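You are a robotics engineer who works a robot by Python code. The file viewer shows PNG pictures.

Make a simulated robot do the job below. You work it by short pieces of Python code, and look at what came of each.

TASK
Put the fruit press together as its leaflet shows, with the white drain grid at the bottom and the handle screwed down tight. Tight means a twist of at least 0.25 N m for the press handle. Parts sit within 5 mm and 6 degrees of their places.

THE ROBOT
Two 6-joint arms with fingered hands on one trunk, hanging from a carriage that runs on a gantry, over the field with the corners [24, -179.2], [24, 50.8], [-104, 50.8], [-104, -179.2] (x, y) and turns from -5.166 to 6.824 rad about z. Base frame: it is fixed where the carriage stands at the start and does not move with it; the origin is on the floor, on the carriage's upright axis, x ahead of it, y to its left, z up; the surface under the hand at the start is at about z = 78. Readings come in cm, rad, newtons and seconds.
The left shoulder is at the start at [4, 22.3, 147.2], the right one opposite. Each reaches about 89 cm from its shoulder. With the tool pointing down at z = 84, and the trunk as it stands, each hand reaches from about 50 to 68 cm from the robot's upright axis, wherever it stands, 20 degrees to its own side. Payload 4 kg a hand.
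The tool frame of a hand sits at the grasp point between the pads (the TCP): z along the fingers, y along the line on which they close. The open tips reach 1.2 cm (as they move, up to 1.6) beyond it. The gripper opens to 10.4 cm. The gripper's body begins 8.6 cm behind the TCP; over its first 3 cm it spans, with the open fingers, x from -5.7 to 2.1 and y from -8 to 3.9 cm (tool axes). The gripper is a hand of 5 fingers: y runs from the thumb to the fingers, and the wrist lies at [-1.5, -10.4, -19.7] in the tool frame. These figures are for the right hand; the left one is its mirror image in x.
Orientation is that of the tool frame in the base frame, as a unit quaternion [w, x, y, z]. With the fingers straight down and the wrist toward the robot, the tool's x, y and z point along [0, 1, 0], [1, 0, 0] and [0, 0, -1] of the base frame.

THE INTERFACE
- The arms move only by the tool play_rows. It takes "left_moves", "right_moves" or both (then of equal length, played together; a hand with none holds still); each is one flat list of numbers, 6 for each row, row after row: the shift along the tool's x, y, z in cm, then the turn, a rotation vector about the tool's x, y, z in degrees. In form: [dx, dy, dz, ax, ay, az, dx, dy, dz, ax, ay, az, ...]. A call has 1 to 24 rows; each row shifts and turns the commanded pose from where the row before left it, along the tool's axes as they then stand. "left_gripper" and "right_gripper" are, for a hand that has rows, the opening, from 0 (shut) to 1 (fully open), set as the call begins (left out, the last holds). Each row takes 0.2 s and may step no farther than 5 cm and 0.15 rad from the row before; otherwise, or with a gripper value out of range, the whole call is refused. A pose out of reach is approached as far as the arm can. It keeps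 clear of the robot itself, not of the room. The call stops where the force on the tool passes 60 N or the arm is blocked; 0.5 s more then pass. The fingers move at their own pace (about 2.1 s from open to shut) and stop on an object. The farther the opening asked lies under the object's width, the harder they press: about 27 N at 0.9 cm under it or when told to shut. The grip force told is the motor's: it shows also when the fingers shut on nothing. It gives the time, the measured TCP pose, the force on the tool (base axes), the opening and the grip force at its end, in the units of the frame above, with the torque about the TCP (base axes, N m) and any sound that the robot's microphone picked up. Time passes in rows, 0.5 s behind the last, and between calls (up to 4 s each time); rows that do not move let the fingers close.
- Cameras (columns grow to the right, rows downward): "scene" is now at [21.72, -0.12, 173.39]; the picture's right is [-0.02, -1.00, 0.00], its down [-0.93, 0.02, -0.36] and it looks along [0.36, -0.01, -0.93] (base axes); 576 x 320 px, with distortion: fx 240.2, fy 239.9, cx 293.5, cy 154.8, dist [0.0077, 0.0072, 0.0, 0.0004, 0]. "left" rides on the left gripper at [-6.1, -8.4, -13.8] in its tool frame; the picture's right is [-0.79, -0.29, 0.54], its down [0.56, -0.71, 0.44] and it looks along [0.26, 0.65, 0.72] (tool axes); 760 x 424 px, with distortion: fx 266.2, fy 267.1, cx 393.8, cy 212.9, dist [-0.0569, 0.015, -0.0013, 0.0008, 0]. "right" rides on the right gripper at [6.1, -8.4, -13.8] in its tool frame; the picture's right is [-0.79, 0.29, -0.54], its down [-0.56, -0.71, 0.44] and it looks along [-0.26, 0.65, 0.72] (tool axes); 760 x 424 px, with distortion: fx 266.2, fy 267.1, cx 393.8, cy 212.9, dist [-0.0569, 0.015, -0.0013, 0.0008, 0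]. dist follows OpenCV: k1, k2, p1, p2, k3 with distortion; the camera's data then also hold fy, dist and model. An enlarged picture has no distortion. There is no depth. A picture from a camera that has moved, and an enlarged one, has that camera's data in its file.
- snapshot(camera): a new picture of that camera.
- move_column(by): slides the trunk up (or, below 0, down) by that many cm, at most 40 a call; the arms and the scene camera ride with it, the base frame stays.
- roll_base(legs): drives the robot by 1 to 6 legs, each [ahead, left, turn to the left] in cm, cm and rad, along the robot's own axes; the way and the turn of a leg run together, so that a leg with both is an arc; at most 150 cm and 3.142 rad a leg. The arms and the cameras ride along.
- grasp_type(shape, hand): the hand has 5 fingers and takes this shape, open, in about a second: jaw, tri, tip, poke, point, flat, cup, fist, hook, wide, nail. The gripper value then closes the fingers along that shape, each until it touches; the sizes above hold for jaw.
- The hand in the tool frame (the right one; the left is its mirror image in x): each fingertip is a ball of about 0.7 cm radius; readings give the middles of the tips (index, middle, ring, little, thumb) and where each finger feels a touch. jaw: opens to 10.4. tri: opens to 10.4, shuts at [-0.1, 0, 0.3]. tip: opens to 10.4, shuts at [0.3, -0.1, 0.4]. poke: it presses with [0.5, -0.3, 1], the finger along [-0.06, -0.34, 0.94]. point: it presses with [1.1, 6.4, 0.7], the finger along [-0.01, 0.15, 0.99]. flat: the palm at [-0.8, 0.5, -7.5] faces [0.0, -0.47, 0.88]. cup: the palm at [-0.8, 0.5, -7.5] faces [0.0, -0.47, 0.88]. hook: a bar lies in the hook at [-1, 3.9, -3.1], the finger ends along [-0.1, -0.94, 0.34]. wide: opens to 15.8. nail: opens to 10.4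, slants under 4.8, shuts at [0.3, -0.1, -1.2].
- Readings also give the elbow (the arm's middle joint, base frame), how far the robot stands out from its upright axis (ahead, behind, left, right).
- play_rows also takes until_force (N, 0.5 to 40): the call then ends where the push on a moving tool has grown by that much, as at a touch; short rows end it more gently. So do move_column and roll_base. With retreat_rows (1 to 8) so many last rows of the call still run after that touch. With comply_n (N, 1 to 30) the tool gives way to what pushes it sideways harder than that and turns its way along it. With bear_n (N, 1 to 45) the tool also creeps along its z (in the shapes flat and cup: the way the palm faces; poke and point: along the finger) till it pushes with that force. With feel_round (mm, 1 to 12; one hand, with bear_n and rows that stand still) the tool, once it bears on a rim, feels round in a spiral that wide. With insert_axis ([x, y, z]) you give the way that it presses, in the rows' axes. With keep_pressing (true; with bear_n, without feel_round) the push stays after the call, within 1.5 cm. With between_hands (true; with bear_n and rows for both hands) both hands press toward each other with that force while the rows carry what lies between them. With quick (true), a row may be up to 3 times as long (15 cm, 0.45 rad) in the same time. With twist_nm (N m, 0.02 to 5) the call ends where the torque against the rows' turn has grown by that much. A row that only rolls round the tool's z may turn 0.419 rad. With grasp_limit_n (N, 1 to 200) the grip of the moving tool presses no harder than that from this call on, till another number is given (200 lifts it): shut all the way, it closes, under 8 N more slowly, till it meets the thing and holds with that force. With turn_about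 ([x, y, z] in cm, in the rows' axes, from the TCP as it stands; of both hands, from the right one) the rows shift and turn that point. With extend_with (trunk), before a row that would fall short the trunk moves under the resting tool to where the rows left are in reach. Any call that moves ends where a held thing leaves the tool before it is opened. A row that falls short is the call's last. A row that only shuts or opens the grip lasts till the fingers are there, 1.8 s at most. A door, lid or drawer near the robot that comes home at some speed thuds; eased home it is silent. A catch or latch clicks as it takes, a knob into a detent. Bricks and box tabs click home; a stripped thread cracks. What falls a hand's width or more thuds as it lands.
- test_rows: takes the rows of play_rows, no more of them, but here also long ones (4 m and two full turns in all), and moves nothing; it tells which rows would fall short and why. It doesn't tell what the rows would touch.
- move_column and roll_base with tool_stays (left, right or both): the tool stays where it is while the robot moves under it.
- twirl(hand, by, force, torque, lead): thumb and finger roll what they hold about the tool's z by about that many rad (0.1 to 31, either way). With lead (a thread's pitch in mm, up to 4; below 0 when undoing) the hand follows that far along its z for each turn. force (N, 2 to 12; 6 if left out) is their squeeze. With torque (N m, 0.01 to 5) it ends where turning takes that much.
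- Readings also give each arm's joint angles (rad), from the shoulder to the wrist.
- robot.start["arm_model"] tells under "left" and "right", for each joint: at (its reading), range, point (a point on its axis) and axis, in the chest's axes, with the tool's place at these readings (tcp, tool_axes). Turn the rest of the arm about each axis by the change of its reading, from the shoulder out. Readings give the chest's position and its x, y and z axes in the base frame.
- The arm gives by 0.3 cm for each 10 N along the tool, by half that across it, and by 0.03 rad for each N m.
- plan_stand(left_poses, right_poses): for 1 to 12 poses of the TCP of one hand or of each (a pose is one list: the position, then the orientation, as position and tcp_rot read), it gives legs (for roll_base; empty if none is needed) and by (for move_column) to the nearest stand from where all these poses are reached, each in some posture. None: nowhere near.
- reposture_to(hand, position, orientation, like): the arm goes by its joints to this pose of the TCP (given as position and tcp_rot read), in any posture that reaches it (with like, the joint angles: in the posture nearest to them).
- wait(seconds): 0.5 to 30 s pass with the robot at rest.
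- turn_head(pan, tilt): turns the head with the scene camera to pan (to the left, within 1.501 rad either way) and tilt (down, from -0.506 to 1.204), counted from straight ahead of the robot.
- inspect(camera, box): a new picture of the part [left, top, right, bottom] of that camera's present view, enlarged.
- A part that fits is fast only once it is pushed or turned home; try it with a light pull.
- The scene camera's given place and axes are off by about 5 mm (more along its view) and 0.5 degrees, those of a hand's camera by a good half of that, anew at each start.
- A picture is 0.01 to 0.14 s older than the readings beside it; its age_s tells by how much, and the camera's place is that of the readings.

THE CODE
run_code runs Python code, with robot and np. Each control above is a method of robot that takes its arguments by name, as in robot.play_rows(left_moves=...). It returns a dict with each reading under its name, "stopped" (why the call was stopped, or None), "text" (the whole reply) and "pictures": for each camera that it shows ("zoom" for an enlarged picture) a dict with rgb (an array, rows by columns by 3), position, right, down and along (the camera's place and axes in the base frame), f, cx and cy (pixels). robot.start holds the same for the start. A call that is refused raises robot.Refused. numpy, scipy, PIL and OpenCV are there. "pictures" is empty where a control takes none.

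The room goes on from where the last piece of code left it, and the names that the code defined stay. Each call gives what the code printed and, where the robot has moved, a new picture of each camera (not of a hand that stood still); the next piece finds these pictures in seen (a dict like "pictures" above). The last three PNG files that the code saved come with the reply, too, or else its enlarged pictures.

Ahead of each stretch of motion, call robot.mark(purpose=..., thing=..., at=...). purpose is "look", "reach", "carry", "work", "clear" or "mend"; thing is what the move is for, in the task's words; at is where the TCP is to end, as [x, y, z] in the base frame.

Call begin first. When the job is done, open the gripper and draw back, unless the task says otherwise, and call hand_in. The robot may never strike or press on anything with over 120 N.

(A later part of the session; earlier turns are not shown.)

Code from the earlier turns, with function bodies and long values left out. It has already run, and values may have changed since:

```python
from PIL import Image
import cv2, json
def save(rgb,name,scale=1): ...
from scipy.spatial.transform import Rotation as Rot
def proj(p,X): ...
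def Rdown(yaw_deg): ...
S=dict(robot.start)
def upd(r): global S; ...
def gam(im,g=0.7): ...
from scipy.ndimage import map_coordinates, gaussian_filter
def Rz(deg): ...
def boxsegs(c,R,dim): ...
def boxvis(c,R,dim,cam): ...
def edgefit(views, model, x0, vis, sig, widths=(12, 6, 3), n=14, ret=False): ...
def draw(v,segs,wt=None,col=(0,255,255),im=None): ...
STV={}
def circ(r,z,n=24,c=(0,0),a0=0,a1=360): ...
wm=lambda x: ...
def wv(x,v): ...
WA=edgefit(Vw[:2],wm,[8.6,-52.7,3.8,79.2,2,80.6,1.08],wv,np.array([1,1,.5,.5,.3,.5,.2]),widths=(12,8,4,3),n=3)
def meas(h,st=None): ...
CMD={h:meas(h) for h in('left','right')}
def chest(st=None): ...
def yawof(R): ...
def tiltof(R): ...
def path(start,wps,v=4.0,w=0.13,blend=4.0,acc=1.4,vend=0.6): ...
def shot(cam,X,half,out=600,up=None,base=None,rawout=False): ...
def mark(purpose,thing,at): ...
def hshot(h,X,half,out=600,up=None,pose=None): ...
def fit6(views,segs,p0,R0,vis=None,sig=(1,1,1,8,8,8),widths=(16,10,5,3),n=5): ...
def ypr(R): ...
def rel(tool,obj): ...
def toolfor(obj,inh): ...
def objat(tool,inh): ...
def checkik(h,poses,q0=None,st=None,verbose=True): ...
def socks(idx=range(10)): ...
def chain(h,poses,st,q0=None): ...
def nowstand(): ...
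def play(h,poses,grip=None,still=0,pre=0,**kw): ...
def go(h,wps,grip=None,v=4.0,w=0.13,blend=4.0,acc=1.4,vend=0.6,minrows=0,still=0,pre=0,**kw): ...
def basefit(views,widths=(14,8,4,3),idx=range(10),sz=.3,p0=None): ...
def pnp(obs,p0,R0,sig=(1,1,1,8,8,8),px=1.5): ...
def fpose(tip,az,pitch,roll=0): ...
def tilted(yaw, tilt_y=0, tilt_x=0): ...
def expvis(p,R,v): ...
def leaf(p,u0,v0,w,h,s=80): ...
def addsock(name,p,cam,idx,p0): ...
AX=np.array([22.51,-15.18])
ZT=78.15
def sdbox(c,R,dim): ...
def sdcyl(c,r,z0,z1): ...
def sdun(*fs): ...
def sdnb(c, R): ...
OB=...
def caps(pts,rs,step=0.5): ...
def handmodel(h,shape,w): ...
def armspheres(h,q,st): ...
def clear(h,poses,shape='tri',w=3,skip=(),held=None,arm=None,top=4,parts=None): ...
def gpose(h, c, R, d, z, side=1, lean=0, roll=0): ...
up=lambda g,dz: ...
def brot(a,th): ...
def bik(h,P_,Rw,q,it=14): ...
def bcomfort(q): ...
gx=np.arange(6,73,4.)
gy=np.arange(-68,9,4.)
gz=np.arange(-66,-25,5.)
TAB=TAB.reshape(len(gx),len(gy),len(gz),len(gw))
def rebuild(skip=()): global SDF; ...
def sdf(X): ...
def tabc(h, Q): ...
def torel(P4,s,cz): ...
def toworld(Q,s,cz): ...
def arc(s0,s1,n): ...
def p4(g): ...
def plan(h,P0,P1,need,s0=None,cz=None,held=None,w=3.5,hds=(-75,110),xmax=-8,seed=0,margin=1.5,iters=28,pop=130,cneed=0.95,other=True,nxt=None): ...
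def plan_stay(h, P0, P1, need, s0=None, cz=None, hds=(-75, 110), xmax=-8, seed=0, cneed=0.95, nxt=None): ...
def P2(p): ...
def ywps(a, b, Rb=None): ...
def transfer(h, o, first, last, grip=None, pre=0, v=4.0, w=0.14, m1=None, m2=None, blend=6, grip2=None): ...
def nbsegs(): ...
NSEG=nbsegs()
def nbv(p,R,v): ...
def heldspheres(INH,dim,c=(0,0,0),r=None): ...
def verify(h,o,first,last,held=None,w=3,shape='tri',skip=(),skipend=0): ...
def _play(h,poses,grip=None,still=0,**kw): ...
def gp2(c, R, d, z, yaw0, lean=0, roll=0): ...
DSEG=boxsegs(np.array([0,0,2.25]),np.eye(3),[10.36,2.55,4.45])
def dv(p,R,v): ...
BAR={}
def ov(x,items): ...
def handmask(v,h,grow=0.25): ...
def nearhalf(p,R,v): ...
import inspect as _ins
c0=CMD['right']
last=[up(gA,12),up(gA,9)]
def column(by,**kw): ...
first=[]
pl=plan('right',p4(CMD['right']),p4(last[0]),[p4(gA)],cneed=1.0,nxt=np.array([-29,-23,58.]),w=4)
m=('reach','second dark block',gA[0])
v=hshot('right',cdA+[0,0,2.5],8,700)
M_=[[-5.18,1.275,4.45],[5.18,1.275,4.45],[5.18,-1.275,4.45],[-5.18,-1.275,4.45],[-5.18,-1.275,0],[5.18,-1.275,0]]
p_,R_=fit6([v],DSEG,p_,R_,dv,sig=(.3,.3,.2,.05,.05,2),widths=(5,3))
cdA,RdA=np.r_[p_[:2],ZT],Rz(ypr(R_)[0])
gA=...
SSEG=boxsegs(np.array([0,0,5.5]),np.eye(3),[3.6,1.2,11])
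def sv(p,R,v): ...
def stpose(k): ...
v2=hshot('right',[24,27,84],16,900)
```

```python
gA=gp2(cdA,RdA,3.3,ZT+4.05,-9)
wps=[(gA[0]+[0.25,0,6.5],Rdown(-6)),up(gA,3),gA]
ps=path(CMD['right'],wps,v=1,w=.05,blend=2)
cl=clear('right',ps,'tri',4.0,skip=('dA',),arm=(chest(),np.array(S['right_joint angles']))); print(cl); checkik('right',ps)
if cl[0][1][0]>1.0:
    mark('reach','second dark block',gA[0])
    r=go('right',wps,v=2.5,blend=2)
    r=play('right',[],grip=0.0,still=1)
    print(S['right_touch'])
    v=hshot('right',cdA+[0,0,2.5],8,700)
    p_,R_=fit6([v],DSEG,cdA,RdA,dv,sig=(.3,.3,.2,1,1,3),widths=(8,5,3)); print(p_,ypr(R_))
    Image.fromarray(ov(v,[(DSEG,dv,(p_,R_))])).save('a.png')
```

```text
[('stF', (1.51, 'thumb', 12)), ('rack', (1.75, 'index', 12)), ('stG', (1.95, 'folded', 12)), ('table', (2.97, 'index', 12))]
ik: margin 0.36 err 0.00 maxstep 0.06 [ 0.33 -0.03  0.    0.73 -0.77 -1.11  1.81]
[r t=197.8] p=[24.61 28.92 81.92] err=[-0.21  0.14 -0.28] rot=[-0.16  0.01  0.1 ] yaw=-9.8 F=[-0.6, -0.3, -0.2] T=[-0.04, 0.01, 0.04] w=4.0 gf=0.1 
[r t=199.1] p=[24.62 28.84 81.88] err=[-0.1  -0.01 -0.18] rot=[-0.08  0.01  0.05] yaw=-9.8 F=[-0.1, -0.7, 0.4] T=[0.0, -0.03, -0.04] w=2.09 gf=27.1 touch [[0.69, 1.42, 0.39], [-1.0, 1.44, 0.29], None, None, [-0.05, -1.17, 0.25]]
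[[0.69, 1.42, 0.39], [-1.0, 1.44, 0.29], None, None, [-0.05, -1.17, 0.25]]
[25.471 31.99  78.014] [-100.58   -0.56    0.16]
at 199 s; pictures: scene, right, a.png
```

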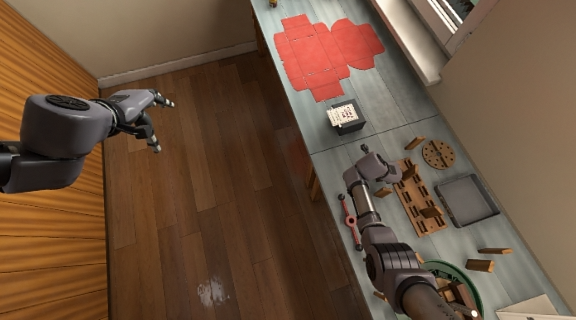

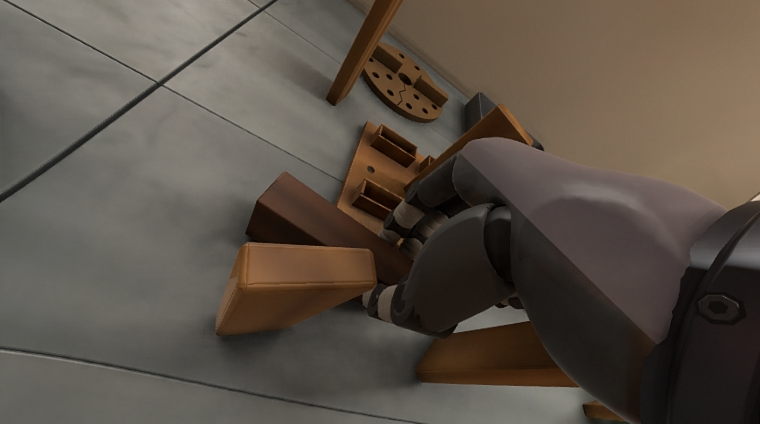

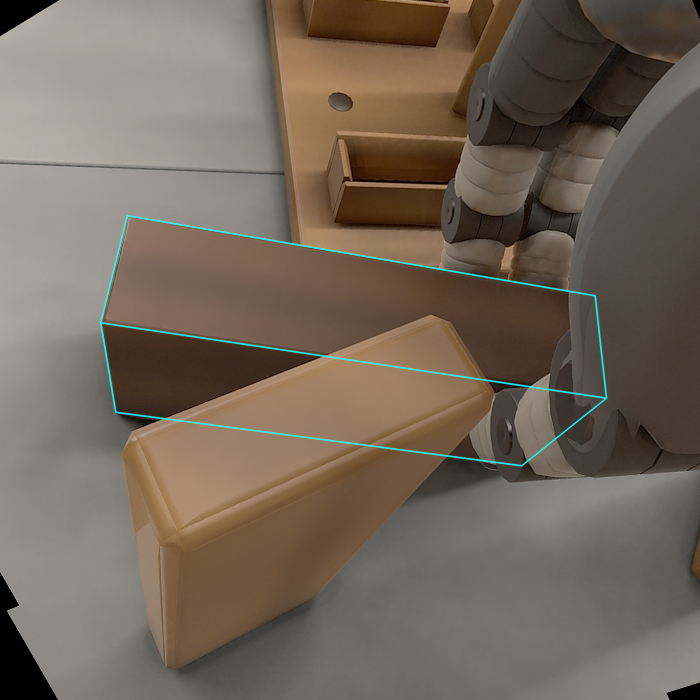

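```python
INH=rel(CMD['right'],(p_,Rz(ypr(R_)[0]))); print(INH[0],ypr(R_))
del OB['dA']; rebuild()
HELD=heldspheres(INH,[10.4,2.6,4.5],(0,0,2.25))
print(BAR)
tA=toolfor((np.array([20.15,-15.2,90.27]),Rz(-91.7)),INH); print(tA[0],yawof(tA[1]))
c0=CMD['right']
first=[(c0[0]+[0.1,0,8],c0[1]),(c0[0]+[0.0,-1,15.5],c0[1])]
last=[(tA[0]+[-0.8,0,8.5],tA[1]),(tA[0]+[-0.2,0,5],tA[1]),up(tA,3.0)]
pl=plan('right',p4(first[-1]),p4(last[0]),[p4(tA),p4(up(tA,3))],held=HELD,w=2.1,cneed=1.0,nxt=np.array([-35,-45,45.]))
verify('right',pl,first,last,held=HELD,w=2.1,skip=('table',))
```

```text
[3.243 0.253 3.95 ] [-100.58   -0.56    0.16]
{'R': (array([ 22.59, -17.73,  86.8 ]), array([[ 1.   ,  0.026,  0.   ],
       [-0.026,  1.   ,  0.   ],
       [ 0.   ,  0.   ,  1.   ]])), 'L': (array([ 22.68, -12.48,  86.8 ]), array([[ 1.   ,  0.026,  0.   ],
       [-0.026,  1.   ,  0.   ],
       [ 0.   ,  0.   ,  1.   ]]))}
[ 19.842 -18.43   94.226] -0.9624678017902253
first stand [-37.3 -35.8  63.7] M [24.7 27.8 97.5 -9.8] -> [ 15.4  -8.6  97.5 -18.6] {'cost': 8.83, 'pen': 0.0, 'L': 49.39, 'd': 0.67, 'cn': 1.86, 'cf': 1.39} [('free', 9.4), ('last', 10.3), ('stay', 201.6)]
A ik: margin 0.35 err 0.00 maxstep 0.11 [ 0.21 -0.05  0.    1.43 -0.69 -1.55  1.43]
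   [('stF', (1.57, 'thumb', 0)), ('rack', (1.94, 'HELD', 0)), ('stG', (1.95, 'folded', 0))]
ride ('barL', (2.91, 'HELD', 0))
B ik: margin 0.37 err 0.00 maxstep 0.09 [-0.08  0.23  0.    1.75 -0.37 -1.41  1.19]
   [('rod', (-0.2, 'HELD', 8)), ('barR', (1.92, 'HELD', 8)), ('barL', (1.92, 'HELD', 8))]
at 199 s; pictures: none, as the robot has not moved
```

```python
last=[(tA[0]+[-3.0,0.6,3.9],tA[1]),(tA[0]+[-0.35,0,3.2],tA[1])]
first=[(c0[0]+[0.1,0,8],c0[1]),(c0[0]+[0.0,-0.5,16],c0[1])]
pl=plan('right',p4(first[-1]),p4(last[0]),[p4(tA),p4(up(tA,3))],held=HELD,w=2.1,cneed=1.0,nxt=np.array([-35,-45,45.]))
verify('right',pl,first,last,held=HELD,w=2.1,skip=('table',))
verify('right',pl,first,last,held=None,w=2.1,skip=('table',))
```

```text
first stand [-36.1 -41.9  66.9] M [24.7 28.3 98.  -9.8] -> [ 15.  -11.3  98.  -15.3] {'cost': 8.56, 'pen': 0.0, 'L': 47.6, 'd': 1.5, 'cn': 1.88, 'cf': 1.37} [('free', 8.6), ('last', 10.2), ('stay', 201.5)]
A ik: margin 0.34 err 0.00 maxstep 0.11 [ 0.22 -0.06  0.    1.43 -0.7  -1.56  1.42]
   [('stF', (1.57, 'thumb', 0)), ('stG', (1.95, 'folded', 0)), ('rack', (1.96, 'HELD', 0))]
ride ('barL', (2.99, 'HELD', 0))
B ik: margin 0.36 err 0.00 maxstep 0.08 [ 0.01  0.16  0.    1.67 -0.45 -1.44  1.21]
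   [('rod', (0.15, 'HELD', 5)), ('barR', (2.07, 'HELD', 5)), ('barL', (2.1, 'HELD', 5))]
A ik: margin 0.34 err 0.00 maxstep 0.11 [ 0.22 -0.06  0.    1.43 -0.7  -1.56  1.42]
   [('stF', (1.57, 'thumb', 0)), ('stG', (1.95, 'folded', 0)), ('rack', (3.12, 'index', 0))]
ride ('rod', (3.52, 'middle', 0))
B ik: margin 0.36 err 0.00 maxstep 0.08 [ 0.01  0.16  0.    1.67 -0.45 -1.44  1.21]
   [('rod', (0.53, 'index', 4)), ('blkF', (2.83, 'middle', 5)), ('barR', (5.05, 'index', 5))]
at 199 s; pictures: none, as the robot has not moved
```

```python
last=[(tA[0]+[-3.2,-0.3,3.9],tA[1]),(tA[0]+[-0.35,-0.1,2.8],tA[1])]
ok=verify('right',pl,first,last,held=None,w=2.1,skip=('table',))
r=transfer('right',pl,first,last,m1=('carry','second dark block',tA[0]),v=3.5,blend=4)
o=objat(CMD['right'],INH)
v=hshot('right',[21,-14.5,92],8,900); v['mask']&=handmask(v,'right')
op,oR=fit6([v],DSEG,o[0],o[1],dv,sig=(.3,.3,.3,3,3,3),widths=(10,6,4,3)); print(o[0],op,ypr(o[1]),ypr(oR))
Image.fromarray(ov(v,[(DSEG,dv,(op,oR)),(NSEG,nbv,BAR['L']),(NSEG,nbv,BAR['R'])])).save('a.png')
```

```text
A ik: margin 0.34 err 0.00 maxstep 0.11 [ 0.22 -0.06  0.    1.43 -0.7  -1.56  1.42]
   [('stF', (1.57, 'thumb', 0)), ('stG', (1.95, 'folded', 0)), ('rack', (3.12, 'index', 0))]
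ride ('rod', (3.52, 'middle', 0))
B ik: margin 0.36 err 0.00 maxstep 0.08 [ 0.01  0.16  0.    1.66 -0.45 -1.43  1.21]
   [('rod', (0.64, 'index', 5)), ('blkF', (2.58, 'middle', 5)), ('barR', (4.65, 'index', 5))]
[r t=200.9] p=[24.56 28.26 98.14] err=[-0.11 -0.09  0.17] rot=[ 0.28 -0.02  0.19] yaw=-9.7 F=[-0.5, 0.2, -0.1] T=[-0.03, -0.02, 0.02] w=1.86 gf=26.3 touch [[0.66, 1.31, 0.38], [-1.0, 1.37, 0.32], None, None, [-0.01, -1.15, 0.39]]
stand [-36.23 -42.03  66.8 ] wanted [-36.11 -41.95  66.94] None {'left': array([-44.98,  15.4 , 122.66]), 'right': array([ 14.92, -11.58,  97.99])} ['right_touch: [[0.73, 1.34, 0.32], [-0.96, 1.39, 0.32], -, -, [-0.02, -1.17, 0.32]]']
[r t=204.8] p=[ 19.54 -18.67  97.08] err=[ 0.05 -0.14  0.05] rot=[-0.2   0.17 -0.01] yaw=-1.0 F=[-0.2, 0.3, -1.0] T=[0.01, 0.03, 0.0] w=1.86 gf=26.8 touch [[0.69, 1.39, 0.35], [-1.01, 1.4, 0.29], None, None, [0.04, -1.14, 0.26]]
[ 19.819 -15.377  93.091] [ 19.753 -15.569  93.077] [-91.71   0.09   0.1 ] [-91.55   0.74   3.03]
at 205 s; pictures: scene, right, left, a.png
```

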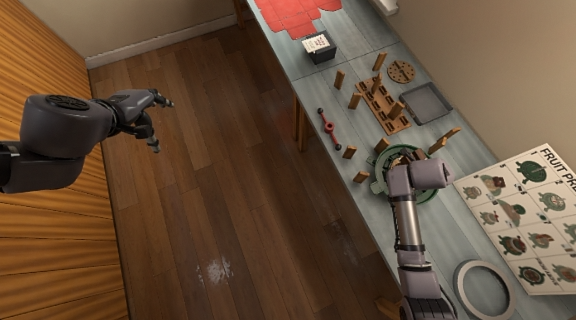

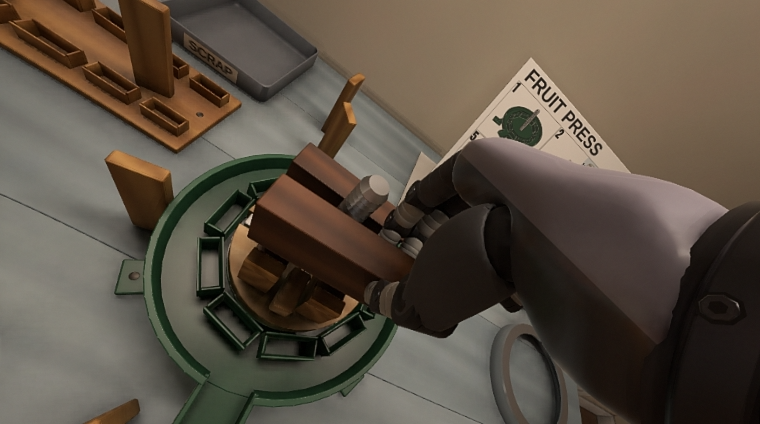

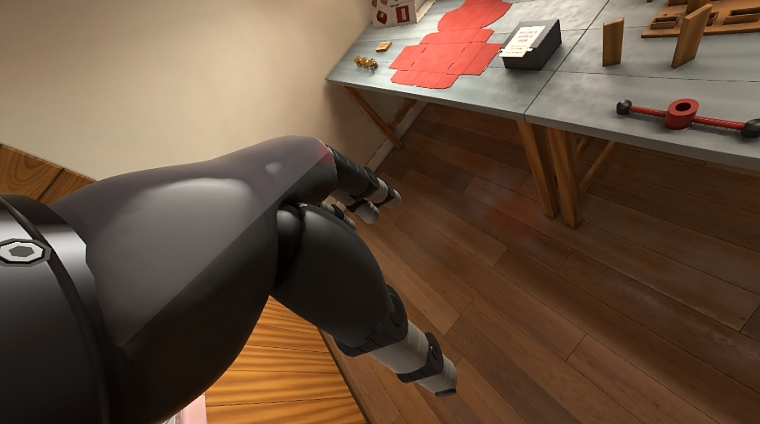

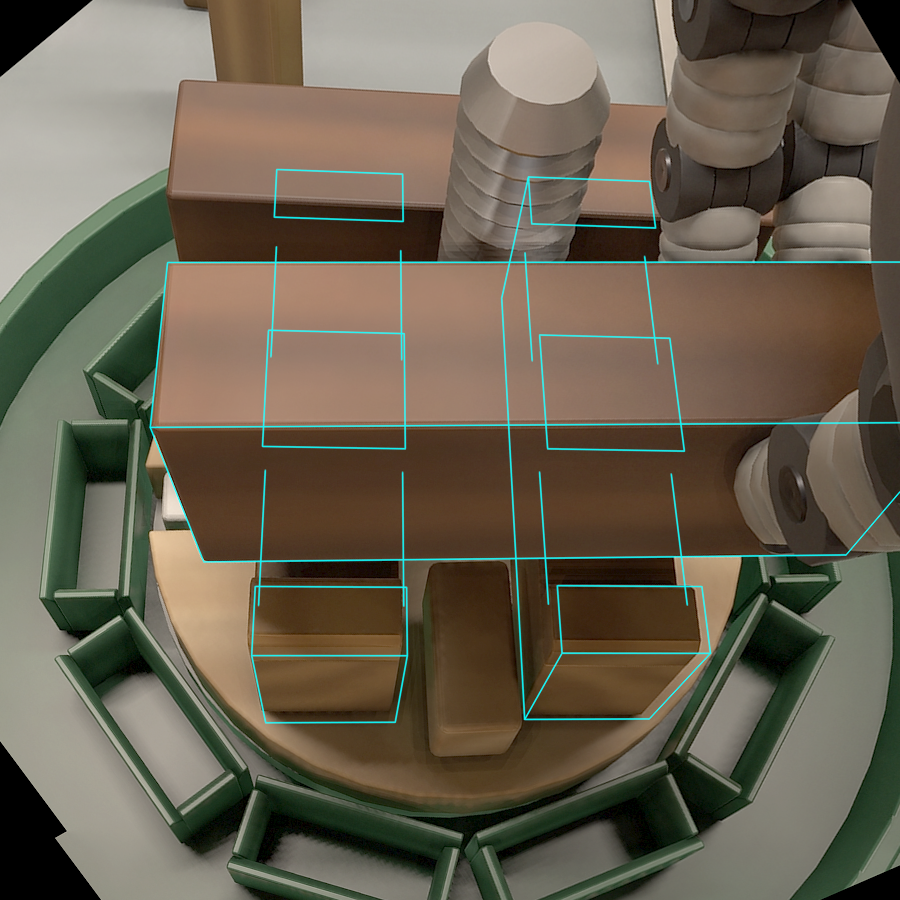

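```python
v2=hshot('right',[18.3,-15,90.5],4.6,900); v2['mask']&=handmask(v2,'right')
def nearlip(p,R,v): return nbv(p,R,v)*(NSEG.max(1)[:,0]<-3.8)
B2={}
for k in 'LR':
    B2[k]=fit6([v2],NSEG,BAR[k][0]+[.15,.05,0],BAR[k][1],nearlip,sig=(.3,.3,.03,.01,.01,.3),widths=(14,8,4,3)); print(k,B2[k][0],ypr(B2[k][1]))
v['mask']&=True
fb=fit6([v],DSEG,np.array([25.4,-15.1,90.27]),Rz(-91.7),lambda p,R,v:dv(p,R,v)*(DSEG.min(1)[:,2]>4),sig=(.3,.3,.03,.01,.01,1),widths=(14,8,4,3)); print(fb[0],ypr(fb[1]))
sp,sR=basefit([v],idx=[2,3,4,5,6]); print(sp,ypr(sR))
Image.fromarray(ov(v2,[(DSEG,dv,(op,oR)),(NSEG,nearlip,B2['L']),(NSEG,nearlip,B2['R'])])).save('a.png')
```

```text
L [ 22.911 -12.408  86.803] [-1.56 -0.   -0.  ]
R [ 22.694 -17.607  86.786] [-1.65 -0.   -0.  ]
[ 25.495 -14.911  90.272] [-91.91  -0.     0.  ]
[ 22.756 -15.142  -0.169] [-0.16  0.   -0.  ]
at 205 s; pictures: a.png
```

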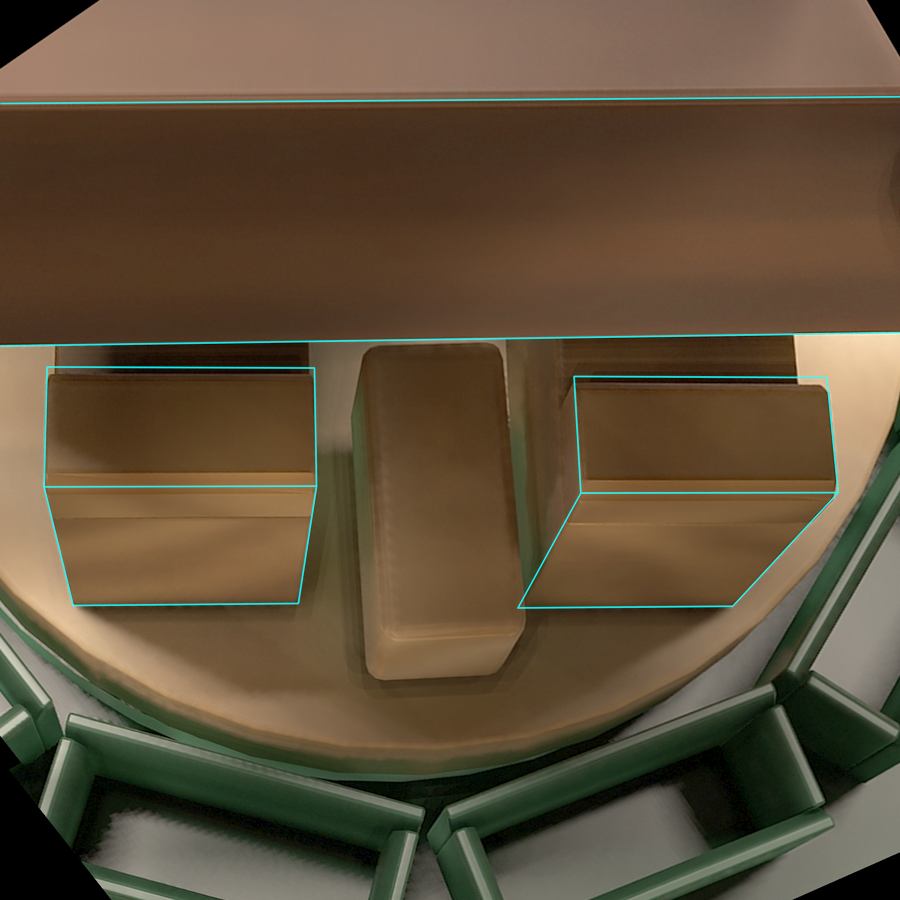

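```python
INH=rel(CMD['right'],(op,oR))
Rt=Rot.from_matrix(np.array([Rz(-91.7),Rz(-91.7-ypr(oR)[0])@oR])).mean(weights=[2,1]).as_matrix()
tA=toolfor((np.array([20.2,-15.1,90.27]),Rt),INH); print(tA[0],yawof(tA[1]),tiltof(tA[1]))
print(clear('right',[up(tA,1.5),tA],'tri',2.0)); print(clear('right',[tA],'tri',2.9))
mark('carry','second dark block',tA[0])
r=go('right',[up(tA,1.6),up(tA,-0.35)],v=0.55,blend=0.8,until_force=3)
print(r['stopped'], objat(meas('right'),INH)[0])
o=objat(CMD['right'],INH)
v=hshot('right',[21,-14.5,92],8,900); v['mask']&=handmask(v,'right')
op,oR=fit6([v],DSEG,o[0],o[1],dv,sig=(.3,.3,.3,3,3,3),widths=(10,6,4,3)); print(o[0],op,ypr(o[1]),ypr(oR))
Image.fromarray(ov(v,[(DSEG,dv,(op,oR)),(NSEG,nearlip,B2['L']),(NSEG,nearlip,B2['R'])])).save('a.png')
```

```text
[ 19.922 -18.269  94.135] -1.1104800691613326 1.846630968071705
[('rod', (0.19, 'index', 1)), ('blkF', (0.64, 'middle', 1)), ('barR', (1.74, 'middle', 1)), ('barL', (3.91, 'index', 1))]
[('rod', (0.19, 'index', 0)), ('blkF', (0.34, 'middle', 0)), ('barR', (1.75, 'middle', 0)), ('barL', (3.87, 'index', 0))]
[r t=206.9] p=[ 19.74 -18.28  94.13] err=[-0.18 -0.01  0.35] rot=[0.3  0.07 0.13] yaw=-1.0 F=[-0.6, -0.4, 1.0] T=[-0.03, -0.03, 0.05] w=1.86 gf=26.7 STOP: STOP  7 (right hand): the force on the tool changed by as much as was asked touch [[0.68, 1.42, 0.44], [-0.98, 1.36, 0.31], None, None, [-0.02, -1.18, 0.24]]
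stopped in row 7 (right hand): the force on the tool changed by as much as was asked; the commanded pose now lies on the row's line, as far along as the tool got [ 20.006 -15.09   90.282]
[ 20.006 -15.09   90.282] [ 20.305 -14.961  90.127] [-91.57   0.32   0.71] [-91.19  -2.2   -0.49]
at 207 s; pictures: scene, right, a.png
```

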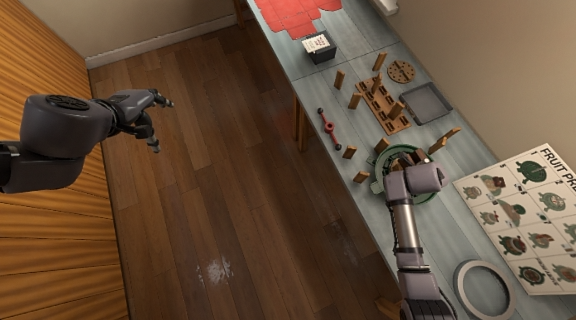

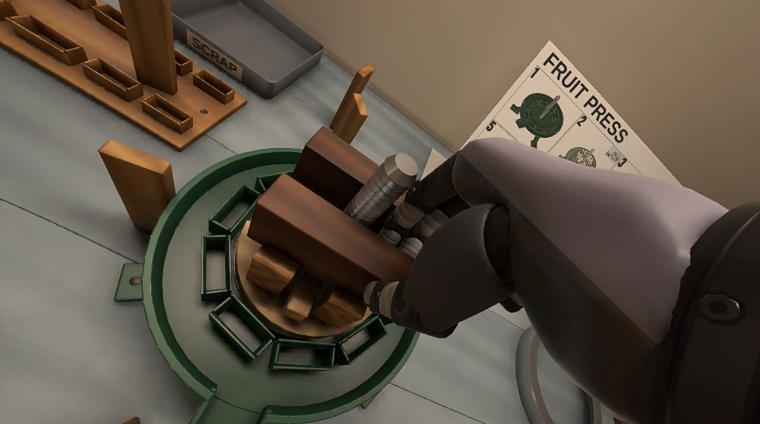

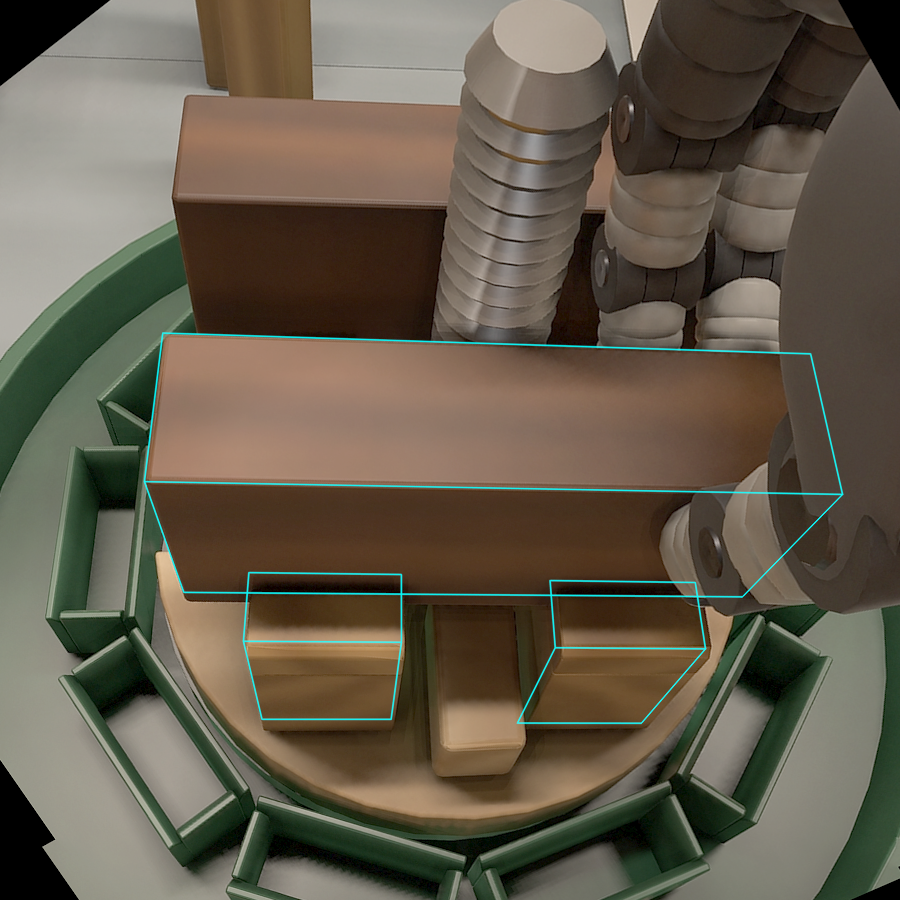

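```python
OB['blkN']=sdbox([20.1,-15.1,92.52],Rz(-91.7),[10.4,2.6,4.5]); rebuild()
cz=chest()[0][2]; print(cz,WA)
SG=np.stack(np.meshgrid(np.arange(-56,-7,2.),np.arange(-100,50,2.),np.arange(-60,116,5.),indexing='ij'),-1).reshape(-1,3)
def relS(P4,Sa,cz):
    a=np.radians(Sa[:,2]);c,n=np.cos(a),np.sin(a);d=np.asarray(P4[:2])-Sa[:,:2]
    return np.stack([c*d[:,0]+n*d[:,1],-n*d[:,0]+c*d[:,1],np.full(len(Sa),P4[2]-cz),(P4[3]-Sa[:,2]+180)%360-180],1)
def comf(h,P4s,Sa=SG,cz=None):
    cz=chest()[0][2] if cz is None else cz
    return np.min([tabc(h,relS(p,Sa,cz)) for p in P4s],0)
s0=nowstand(); res=[]
for y1 in range(-60,91,15):
    c1=comf('right',[[9.1,-52.6,80.4,y1],[9.1,-52.6,90,y1]])
    for y2 in range(-60,91,15):
        c2=comf('right',[[22.5,-15.2,97,y2],[22.5,-15.2,103.5,y2]])
        c=np.minimum(c1,c2); ok=c>0.95
        if ok.any():
            cost=np.hypot(np.linalg.norm(SG[ok,:2]-s0[:2],axis=1)/22,(SG[ok,2]-s0[2])/30)+abs(y1-y2)/100+abs(y1)/100
            i=cost.argmin(); res.append((round(cost[i],2),y1,y2,SG[ok][i],c[ok][i].round(2)))
res.sort(key=lambda t:t[0]); print(*res[:8],sep='\n')
```

```text
147.24 [  9.103 -52.633   3.791  79.233   2.     80.634   1.058]
at 207 s; pictures: none, as the robot has not moved
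```

```python
best=[]
for y1 in range(-90,121,15):
    c1=comf('right',[[9.1,-52.6,80.4,y1],[9.1,-52.6,90,y1]])
    for y2 in range(-90,121,15):
        c2=comf('right',[[22.5,-15.2,97,y2],[22.5,-15.2,103.5,y2]])
        c=np.minimum(c1,c2); i=c.argmax(); best.append((c[i].round(2),y1,y2,SG[i]))
best.sort(key=lambda t:-t[0]); print(*best[:5],sep='\n')
c0=CMD['right']; first=[(c0[0]+[0,-0.15,1.8],c0[1]),(c0[0]+[-0.3,-1.5,4.0],c0[1])]
for y1 in (-20,0,20):
    gW=(np.array([9.1,-52.63,80.4]),Rdown(y1))
    pl=plan('right',p4(first[-1]),p4(up(gW,9)),[p4(gW)],cneed=1.0,w=5,nxt=np.array([-30,-20,60.]))
    print(clear('right',[gW],'tri',5.5,skip=('washer',)))
```

```text
(np.float64(-3.0), -90, -90, array([ -56., -100.,  -60.]))
(np.float64(-3.0), -90, -75, array([ -56., -100.,  -60.]))
(np.float64(-3.0), -90, -60, array([ -56., -100.,  -60.]))
(np.float64(-3.0), -90, -45, array([ -56., -100.,  -60.]))
(np.float64(-3.0), -90, -30, array([ -56., -100.,  -60.]))
stay stand [-36.2 -42.1  66.8] M [ 11.1 -46.4  91.1  -7.2] -> [ 11.1 -46.4  91.1  -7.2] {'cost': 107.38, 'pen': 100.24, 'L': 35.53, 'd': 2.04, 'cn': -3.0, 'cf': 0.69} [('last', 107.5), ('free', 107.5), ('first', 107.5)]
[('table', (1.17, 'index', 0)), ('ring', (4.52, 'middle', 0)), ('pan', (22.13, 'camera', 0)), ('leaflet', (25.47, 'index', 0))]
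last stand [-37.  -43.8  63.8] M [ 10.3 -48.5  89.4   3. ] -> [  9.1 -52.6  89.4  -0. ] {'cost': 107.47, 'pen': 100.0, 'L': 35.68, 'd': 2.04, 'cn': -3.0, 'cf': 0.7} [('free', 107.5), ('first', 107.5), ('stay', 117.9)]
[('table', (1.17, 'index', 0)), ('ring', (4.48, 'middle', 0)), ('pan', (24.63, 'index', 0)), ('leaflet', (25.51, 'middle', 0))]
last stand [-38.  -45.4  61.7] M [ 11.3 -45.1  89.4  25.1] -> [  9.1 -52.6  89.4  20. ] {'cost': 107.68, 'pen': 100.0, 'L': 35.84, 'd': 1.91, 'cn': -3.0, 'cf': 0.7} [('free', 107.7), ('first', 107.7), ('stay', 140.9)]
[('table', (1.17, 'index', 0)), ('ring', (5.04, 'middle', 0)), ('pan', (23.57, 'index', 0)), ('leaflet', (25.48, 'middle', 0))]
at 207 s; pictures: none, as the robot has not moved
```

```python
def tabc(h,Q):
    Q=np.array(Q,float); s=1 if h=='right' else -1; z=np.where(Q[:,2]>-68,np.maximum(Q[:,2],-66),Q[:,2])
    c=np.stack([(Q[:,0]-gx[0])/4,(s*Q[:,1]-gy[0])/4,(z-gz[0])/5,(s*Q[:,3]+180)/15]); return map_coordinates(TAB,c,order=1,mode='constant',cval=-3)
best=[]
for y1 in range(-90,121,15):
    c1=comf('right',[[9.1,-52.6,80.4,y1],[9.1,-52.6,90,y1]])
    for y2 in range(-90,121,15):
        c2=comf('right',[[22.5,-15.2,97,y2],[22.5,-15.2,103.5,y2]])
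        c=np.minimum(c1,c2); ok=c>0.9
        if ok.any():
            cost=np.hypot(np.linalg.norm(SG[ok,:2]-s0[:2],axis=1)/22,(SG[ok,2]-s0[2])/30)+abs(y1-y2)/100+abs(y1)/100
            i=cost.argmin(); best.append((round(cost[i],2),y1,y2,SG[ok][i],c[ok][i].round(2)))
best.sort(key=lambda t:t[0]); print(*best[:6],sep='\n')
```

```text
(np.float64(0.26), 0, 0, array([-38., -44.,  60.]), np.float64(0.95))
(np.float64(0.34), -15, -15, array([-36., -46.,  65.]), np.float64(1.04))
(np.float64(0.36), -30, -30, array([-36., -42.,  65.]), np.float64(0.93))
(np.float64(0.41), 0, -15, array([-38., -44.,  60.]), np.float64(0.95))
(np.float64(0.41), 0, 15, array([-38., -44.,  60.]), np.float64(0.95))
(np.float64(0.45), 15, 15, array([-38., -46.,  60.]), np.float64(0.91))
at 207 s; pictures: none, as the robot has not moved
```

```python
for y1 in (-45,-35,-25,-15):
    gW=(np.array([9.1,-52.63,80.4]),Rdown(y1))
    wps=first+[(np.array([15,-33,97.]),Rdown(y1*0.5)),up(gW,9),gW,up(gW,8),(np.array([19,-25,103.5]),gW[1]),(np.array([22.5,-15.2,103.5]),gW[1]),(np.array([22.5,-15.2,97]),gW[1])]
    ps=path(CMD['right'],wps,v=2,blend=5); print(y1,end=' '); checkik('right',ps); print(chain('right',[gW,up(gW,9),wps[-2],wps[-1]],chest()))
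    print(clear('right',ps,'tri',3,skip=('washer','blkN','rod'),arm=(chest(),np.array(S['right_joint angles']))))
```

```text
-45 ik: margin 0.00 err 0.80 maxstep 0.09 [ 0.39  0.12  0.    1.16 -0.51 -1.75  1.85]
[(array([-0.653,  0.218,  0.   ,  1.553, -0.412, -1.242,  2.262]), np.float64(1.6576278721786069)), (array([-0.814,  0.317,  0.   ,  1.935, -0.316, -1.474,  2.236]), np.float64(1.1213467891510163)), (array([ 0.405,  0.132,  0.   ,  1.338, -0.522, -1.92 ,  1.747]), np.float64(0.40013204304716443)), (array([ 0.388,  0.116,  0.   ,  1.16 , -0.509, -1.753,  1.853]), np.float64(1.2350046269915615))]
[('blkF', (1.14, 'middle', 0)), ('table', (2.78, 'index', 23)), ('barR', (3.01, 'thumb', 0)), ('barL', (4.65, 'thumb', 51))]
-35 ik: margin 0.07 err 0.00 maxstep 0.09 [ 0.33  0.12  0.    1.25 -0.53 -1.68  1.7 ]
[(array([-0.696,  0.219,  0.   ,  1.551, -0.491, -1.123,  2.178]), np.float64(1.514361119854949)), (array([-0.864,  0.317,  0.   ,  1.934, -0.388, -1.347,  2.138]), np.float64(0.9518330235366464)), (array([ 0.35 ,  0.135,  0.   ,  1.42 , -0.532, -1.842,  1.596]), np.float64(0.7905172035952468)), (array([ 0.327,  0.118,  0.   ,  1.246, -0.527, -1.676,  1.703]), np.float64(1.6222595519068184))]
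[('blkF', (1.14, 'middle', 0)), ('table', (2.78, 'index', 23)), ('barR', (3.01, 'thumb', 0)), ('barL', (4.68, 'thumb', 51))]
-25 ik: margin 0.16 err 0.00 maxstep 0.09 [ 0.27  0.13  0.    1.33 -0.52 -1.59  1.56]
[(array([-0.738,  0.228,  0.   ,  1.543, -0.565, -0.996,  2.108]), np.float64(1.3738088180028545)), (array([-0.917,  0.328,  0.   ,  1.927, -0.451, -1.213,  2.056]), np.float64(0.7773745698445915)), (array([ 0.295,  0.144,  0.   ,  1.499, -0.519, -1.762,  1.451]), np.float64(1.1914413069192908)), (array([ 0.269,  0.126,  0.   ,  1.327, -0.525, -1.593,  1.555]), np.float64(2.035585616318898))]
[('blkF', (1.14, 'middle', 0)), ('table', (2.78, 'index', 23)), ('barR', (3.01, 'thumb', 0)), ('barL', (4.73, 'thumb', 51))]
-15 ik: margin 0.21 err 0.00 maxstep 0.09 [ 0.21  0.14  0.    1.4  -0.5  -1.51  1.41]
[(array([-0.778,  0.246,  0.   ,  1.529, -0.638, -0.866,  2.054]), np.float64(1.2400189733704357)), (array([-0.969,  0.352,  0.   ,  1.915, -0.507, -1.076,  1.993]), np.float64(0.6036992810029)), (array([ 0.242,  0.16 ,  0.   ,  1.573, -0.482, -1.682,  1.31 ]), np.float64(1.5914194310716523)), (array([ 0.214,  0.14 ,  0.   ,  1.401, -0.5  , -1.508,  1.41 ]), np.float64(2.1605438195881224))]
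[('blkF', (1.14, 'middle', 0)), ('table', (2.78, 'index', 23)), ('barR', (3.01, 'thumb', 0)), ('barL', (4.8, 'thumb', 51))]
at 207 s; pictures: none, as the robot has not moved
```

```python
gW=(np.array([9.1,-52.63,80.4]),Rdown(-22))
wps=first+[(np.array([15.5,-33,96.5]),Rdown(-10)),up(gW,7.5)]
ps=path(CMD['right'],wps,v=2,blend=4); checkik('right',ps); print(clear('right',ps,'tri',2.9,skip=('blkN',),arm=(chest(),np.array(S['right_joint angles']))))
mark('reach','green washer',gW[0])
r=go('right',wps,grip=0.275,pre=3,v=4,acc=1.2,blend=4)
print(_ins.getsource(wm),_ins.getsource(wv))
v=hshot('right',[9.1,-52.63,79.5],6,700); v['mask']&=handmask(v,'right')
x=edgefit([v],wm,WA.copy(),wv,np.array([.5,.5,.05,.05,.05,.05,.05]),(16,10,5,3),5); print(x)
Image.fromarray(gam(draw(v,wm(x),wv(x,v)),.6)).save('a.png')
```

```text
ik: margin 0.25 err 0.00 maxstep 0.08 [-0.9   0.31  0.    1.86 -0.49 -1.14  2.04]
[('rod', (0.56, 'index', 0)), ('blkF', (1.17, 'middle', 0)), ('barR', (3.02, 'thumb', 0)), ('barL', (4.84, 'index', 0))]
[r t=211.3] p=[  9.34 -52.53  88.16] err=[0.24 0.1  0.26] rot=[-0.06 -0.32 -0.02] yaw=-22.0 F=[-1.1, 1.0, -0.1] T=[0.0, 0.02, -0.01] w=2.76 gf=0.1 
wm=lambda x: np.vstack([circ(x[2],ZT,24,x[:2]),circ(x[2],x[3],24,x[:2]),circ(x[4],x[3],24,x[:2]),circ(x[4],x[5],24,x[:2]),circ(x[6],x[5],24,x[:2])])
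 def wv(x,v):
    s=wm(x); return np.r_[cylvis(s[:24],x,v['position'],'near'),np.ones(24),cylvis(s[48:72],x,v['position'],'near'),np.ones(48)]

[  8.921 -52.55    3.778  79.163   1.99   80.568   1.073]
at 211 s; pictures: scene, right, a.png
```

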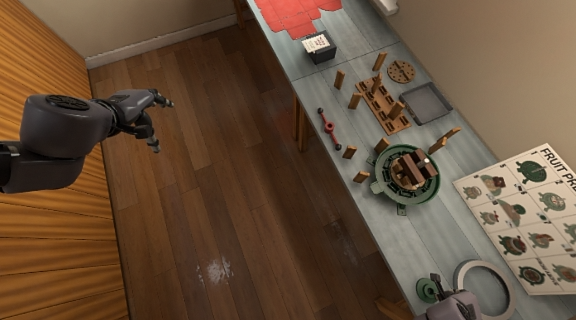

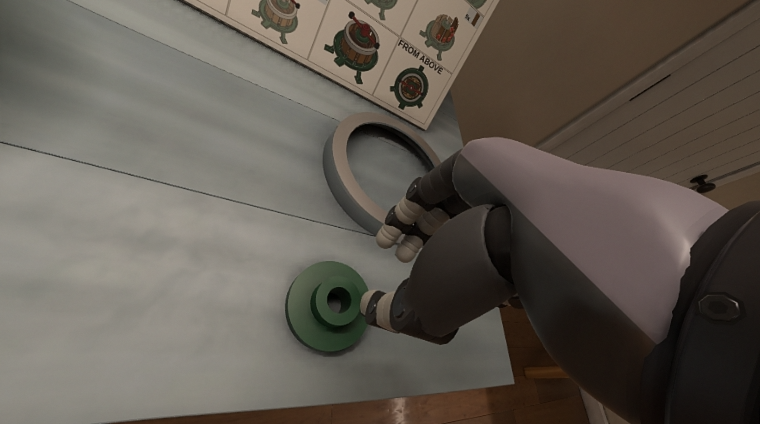

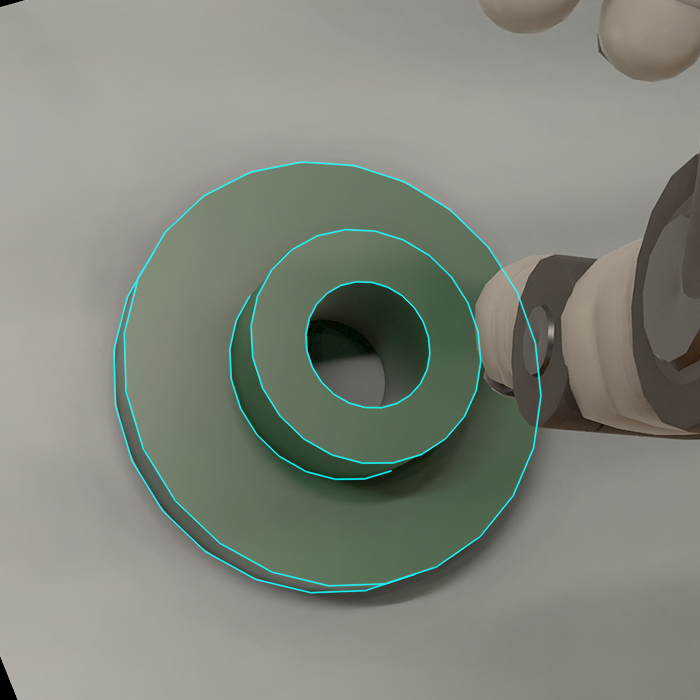

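```python
vs=shot('scene',[22.5,-15.2,91],11,700)
Image.fromarray(ov(vs,[(DSEG,dv,(np.array([25.3,-15.05,90.27]),Rz(-91.7))),(DSEG,dv,(np.array([20.05,-15.1,90.27]),Rz(-91.7)))])).save('b.png')
cw=np.array([x[0],x[1],ZT]); Rw=Rdown(-22)
gW=(np.array([x[0],x[1],80.42])+0.1*Rw[:,0],Rw)
mark('reach','green washer',gW[0])
r=go('right',[up(gW,3.5),gW],grip=0.53,v=2.0,blend=2,vend=0.4)
print(S['right_fingertips'])
r=play('right',[],grip=0.0,still=1)
def ringsegs(l,n=24): return np.vstack([circ(r_,z_,n,np.zeros(2)) for r_,z_ in l])
WSEG=ringsegs([(3.78,0),(3.78,1.02),(1.99,1.02),(1.99,2.42),(1.07,2.42)])
def facing(segs,p,R,v):
    m=segs.mean(1); c=R.T@(v['position']-p); n=m[:,:2]/np.linalg.norm(m[:,:2],axis=1,keepdims=True); d=c[:2]-m[:,:2]
    return ((d*n).sum(1)/np.linalg.norm(d,axis=1)>0.1)*1.0
def wvis(p,R,v):
    f=facing(WSEG,p,R,v); return np.r_[f[:24],np.ones(24),f[48:72],np.ones(48)]
v=hshot('right',cw+[0,0,1.3],6,700); v['mask']&=handmask(v,'right')
wp,wR=fit6([v],WSEG,cw,np.eye(3),wvis,sig=(.3,.3,.2,2,2,.01),widths=(14,8,5,3)); print(wp,ypr(wR))
Image.fromarray(ov(v,[(WSEG,wvis,(wp,wR))])).save('a.png')
```

```text
[r t=213.4] p=[  8.99 -52.54  80.42] err=[ 0.03 -0.08 -0.  ] rot=[ 0.19  0.13 -0.02] yaw=-22.0 F=[-0.2, 0.5, -1.2] T=[-0.01, -0.02, 0.0] w=5.24 gf=0.1 
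[[0.95, 3.41, 0.36], [-1.02, 3.49, 0.4], [-2.59, -0.73, -5.45], [-4.23, -0.88, -6.19], [0.05, -3.38, 0.28]]
[r t=214.7] p=[  8.98 -52.53  80.39] err=[ 0.01 -0.03 -0.03] rot=[ 0.1   0.06 -0.01] yaw=-22.0 F=[0.3, 1.2, 0.2] T=[0.01, -0.02, 0.03] w=3.11 gf=24.8 touch [[0.73, 1.86, 0.46], [-0.9, 1.83, 0.38], None, None, [-0.03, -2.07, 0.28]]
[  9.031 -52.426  78.115] [ 0.   -0.22  0.1 ]
at 215 s; pictures: scene, right, b.png, a.png
```

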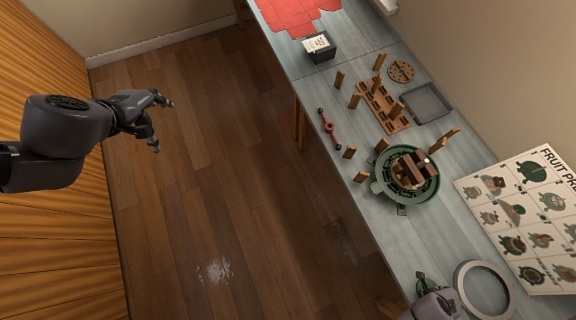

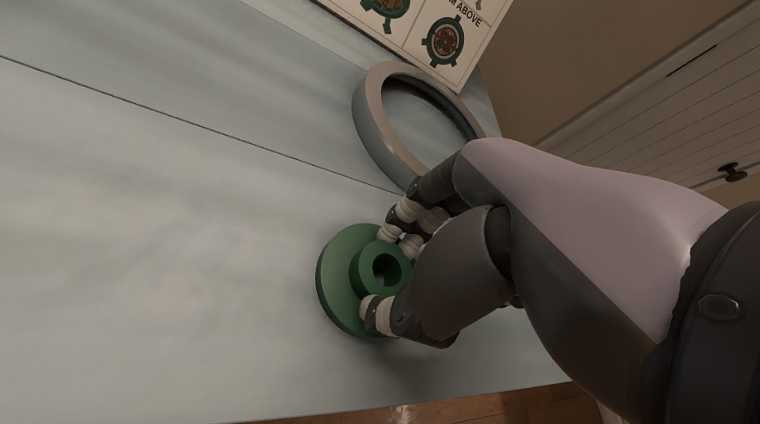

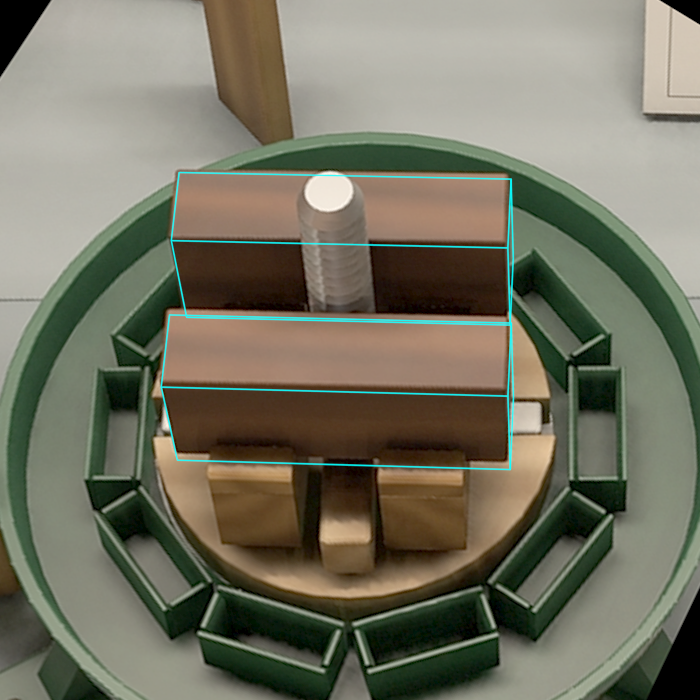

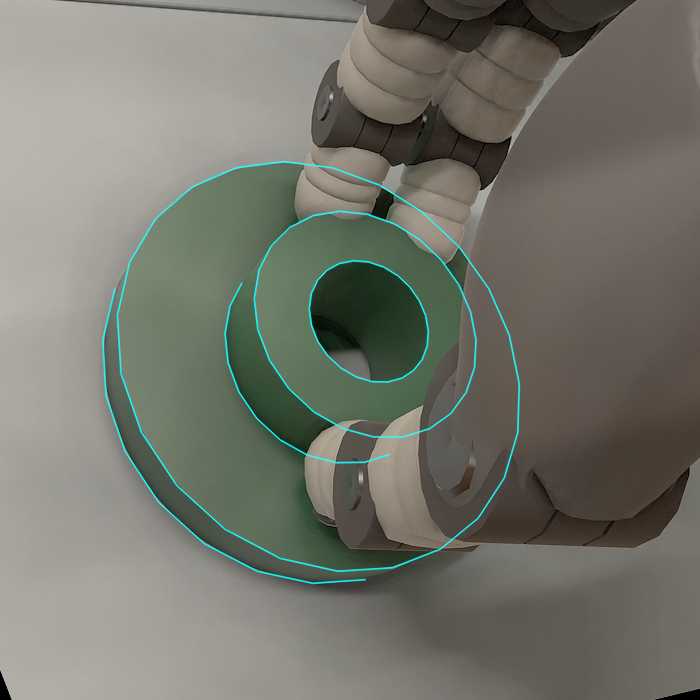

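```python
INH=rel(CMD['right'],(wp,np.eye(3))); print(INH[0])
del OB['washer']; rebuild()
HELD=heldspheres(INH,[6.2,6.2,1.0],(0,0,.5),r=.5)
tW=toolfor((np.r_[AX[0]+.05,AX[1],94.75],np.eye(3)),INH); c0=CMD['right']
wps=[(c0[0]+[1.2,3,8],c0[1]),(np.array([17.5,-29,101.5]),c0[1]),(tW[0]+[-1.2,-3.5,7.2],tW[1]),up(tW,6.3)]
ps=path(c0,wps,v=1.5,blend=6); checkik('right',ps); cl=clear('right',ps,'tri',3.1,skip=('table',),held=HELD,arm=(chest(),np.array(S['right_joint angles']))); print(cl)
print(clear('right',[tW],'tri',3.1),clear('right',[tW],'tri',4.6))
mark('carry','green washer',tW[0])
r=go('right',wps,v=4,acc=1.6,blend=6,vend=0.4)
o=objat(CMD['right'],INH)
v=hshot('right',[22.5,-15.2,97],9.5,900); v['mask']&=handmask(v,'right')
wp,wR=fit6([v],WSEG,o[0],o[1],wvis,sig=(.3,.3,.2,2,2,.01),widths=(10,6,4,3)); print(o[0],wp,ypr(wR))
def discmask(v,c,r_):
    m=np.ones(v['rgb'].shape[:2],np.uint8); t=np.linspace(0,2*np.pi,40)
    pts=np.vstack([np.c_[c[0]+r_*np.cos(t),c[1]+r_*np.sin(t),np.full(40,c[2]+dz)] for dz in(0,1)]); cv2.fillConvexPoly(m,cv2.convexHull(proj(v,pts).astype(np.int32)),0); return m>0
vb=hshot('right',[21,-13,86],12,900); vb['mask']&=handmask(vb,'right')&discmask(vb,wp,4.0)
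sp,sR=basefit([vb],idx=[2,3,4,5]); print(sp,ypr(sR))
Image.fromarray(ov(v,[(WSEG,wvis,(wp,wR))])).save('a.png')
Image.fromarray(gam(draw(vb,socks([1,2,3,4,5,6])@sR.T+sp),.6)).save('b.png')
```

```text
[0.098 0.022 2.29 ]
ik: margin 0.20 err 0.00 maxstep 0.06 [ 0.28  0.15  0.    1.52 -0.51 -1.74  1.41]
[('rod', (1.2, 'HELD', 32)), ('ring', (5.35, 'HELD', 0)), ('blkN', (5.72, 'HELD', 25)), ('blkF', (6.08, 'HELD', 25))]
[('rod', (0.42, 'thumb', 0)), ('blkF', (1.18, 'middle', 0)), ('blkN', (1.21, 'thumb', 0)), ('barR', (4.67, 'middle', 0))] [('rod', (1.17, 'thumb', 0)), ('blkF', (1.18, 'middle', 0)), ('blkN', (1.21, 'thumb', 0)), ('barR', (4.77, 'middle', 0))]
[r t=218.1] p=[ 22.44 -15.27 103.08] err=[-0.07 -0.   -0.26] rot=[-0.3  -0.07 -0.  ] yaw=-22.0 F=[0.2, -0.1, -4.0] T=[0.02, 0.01, -0.01] w=2.64 gf=27.1 touch [[0.67, 1.88, 0.32], [-0.84, 1.63, 0.52], None, None, [0.08, -1.93, 0.31]]
[ 22.56 -15.18 101.05] [ 22.602 -15.154 100.983] [-0.    0.03  0.83]
[ 22.689 -15.283  -0.311] [0.34 0.   0.  ]
at 218 s; pictures: scene, right, a.png, b.png
```

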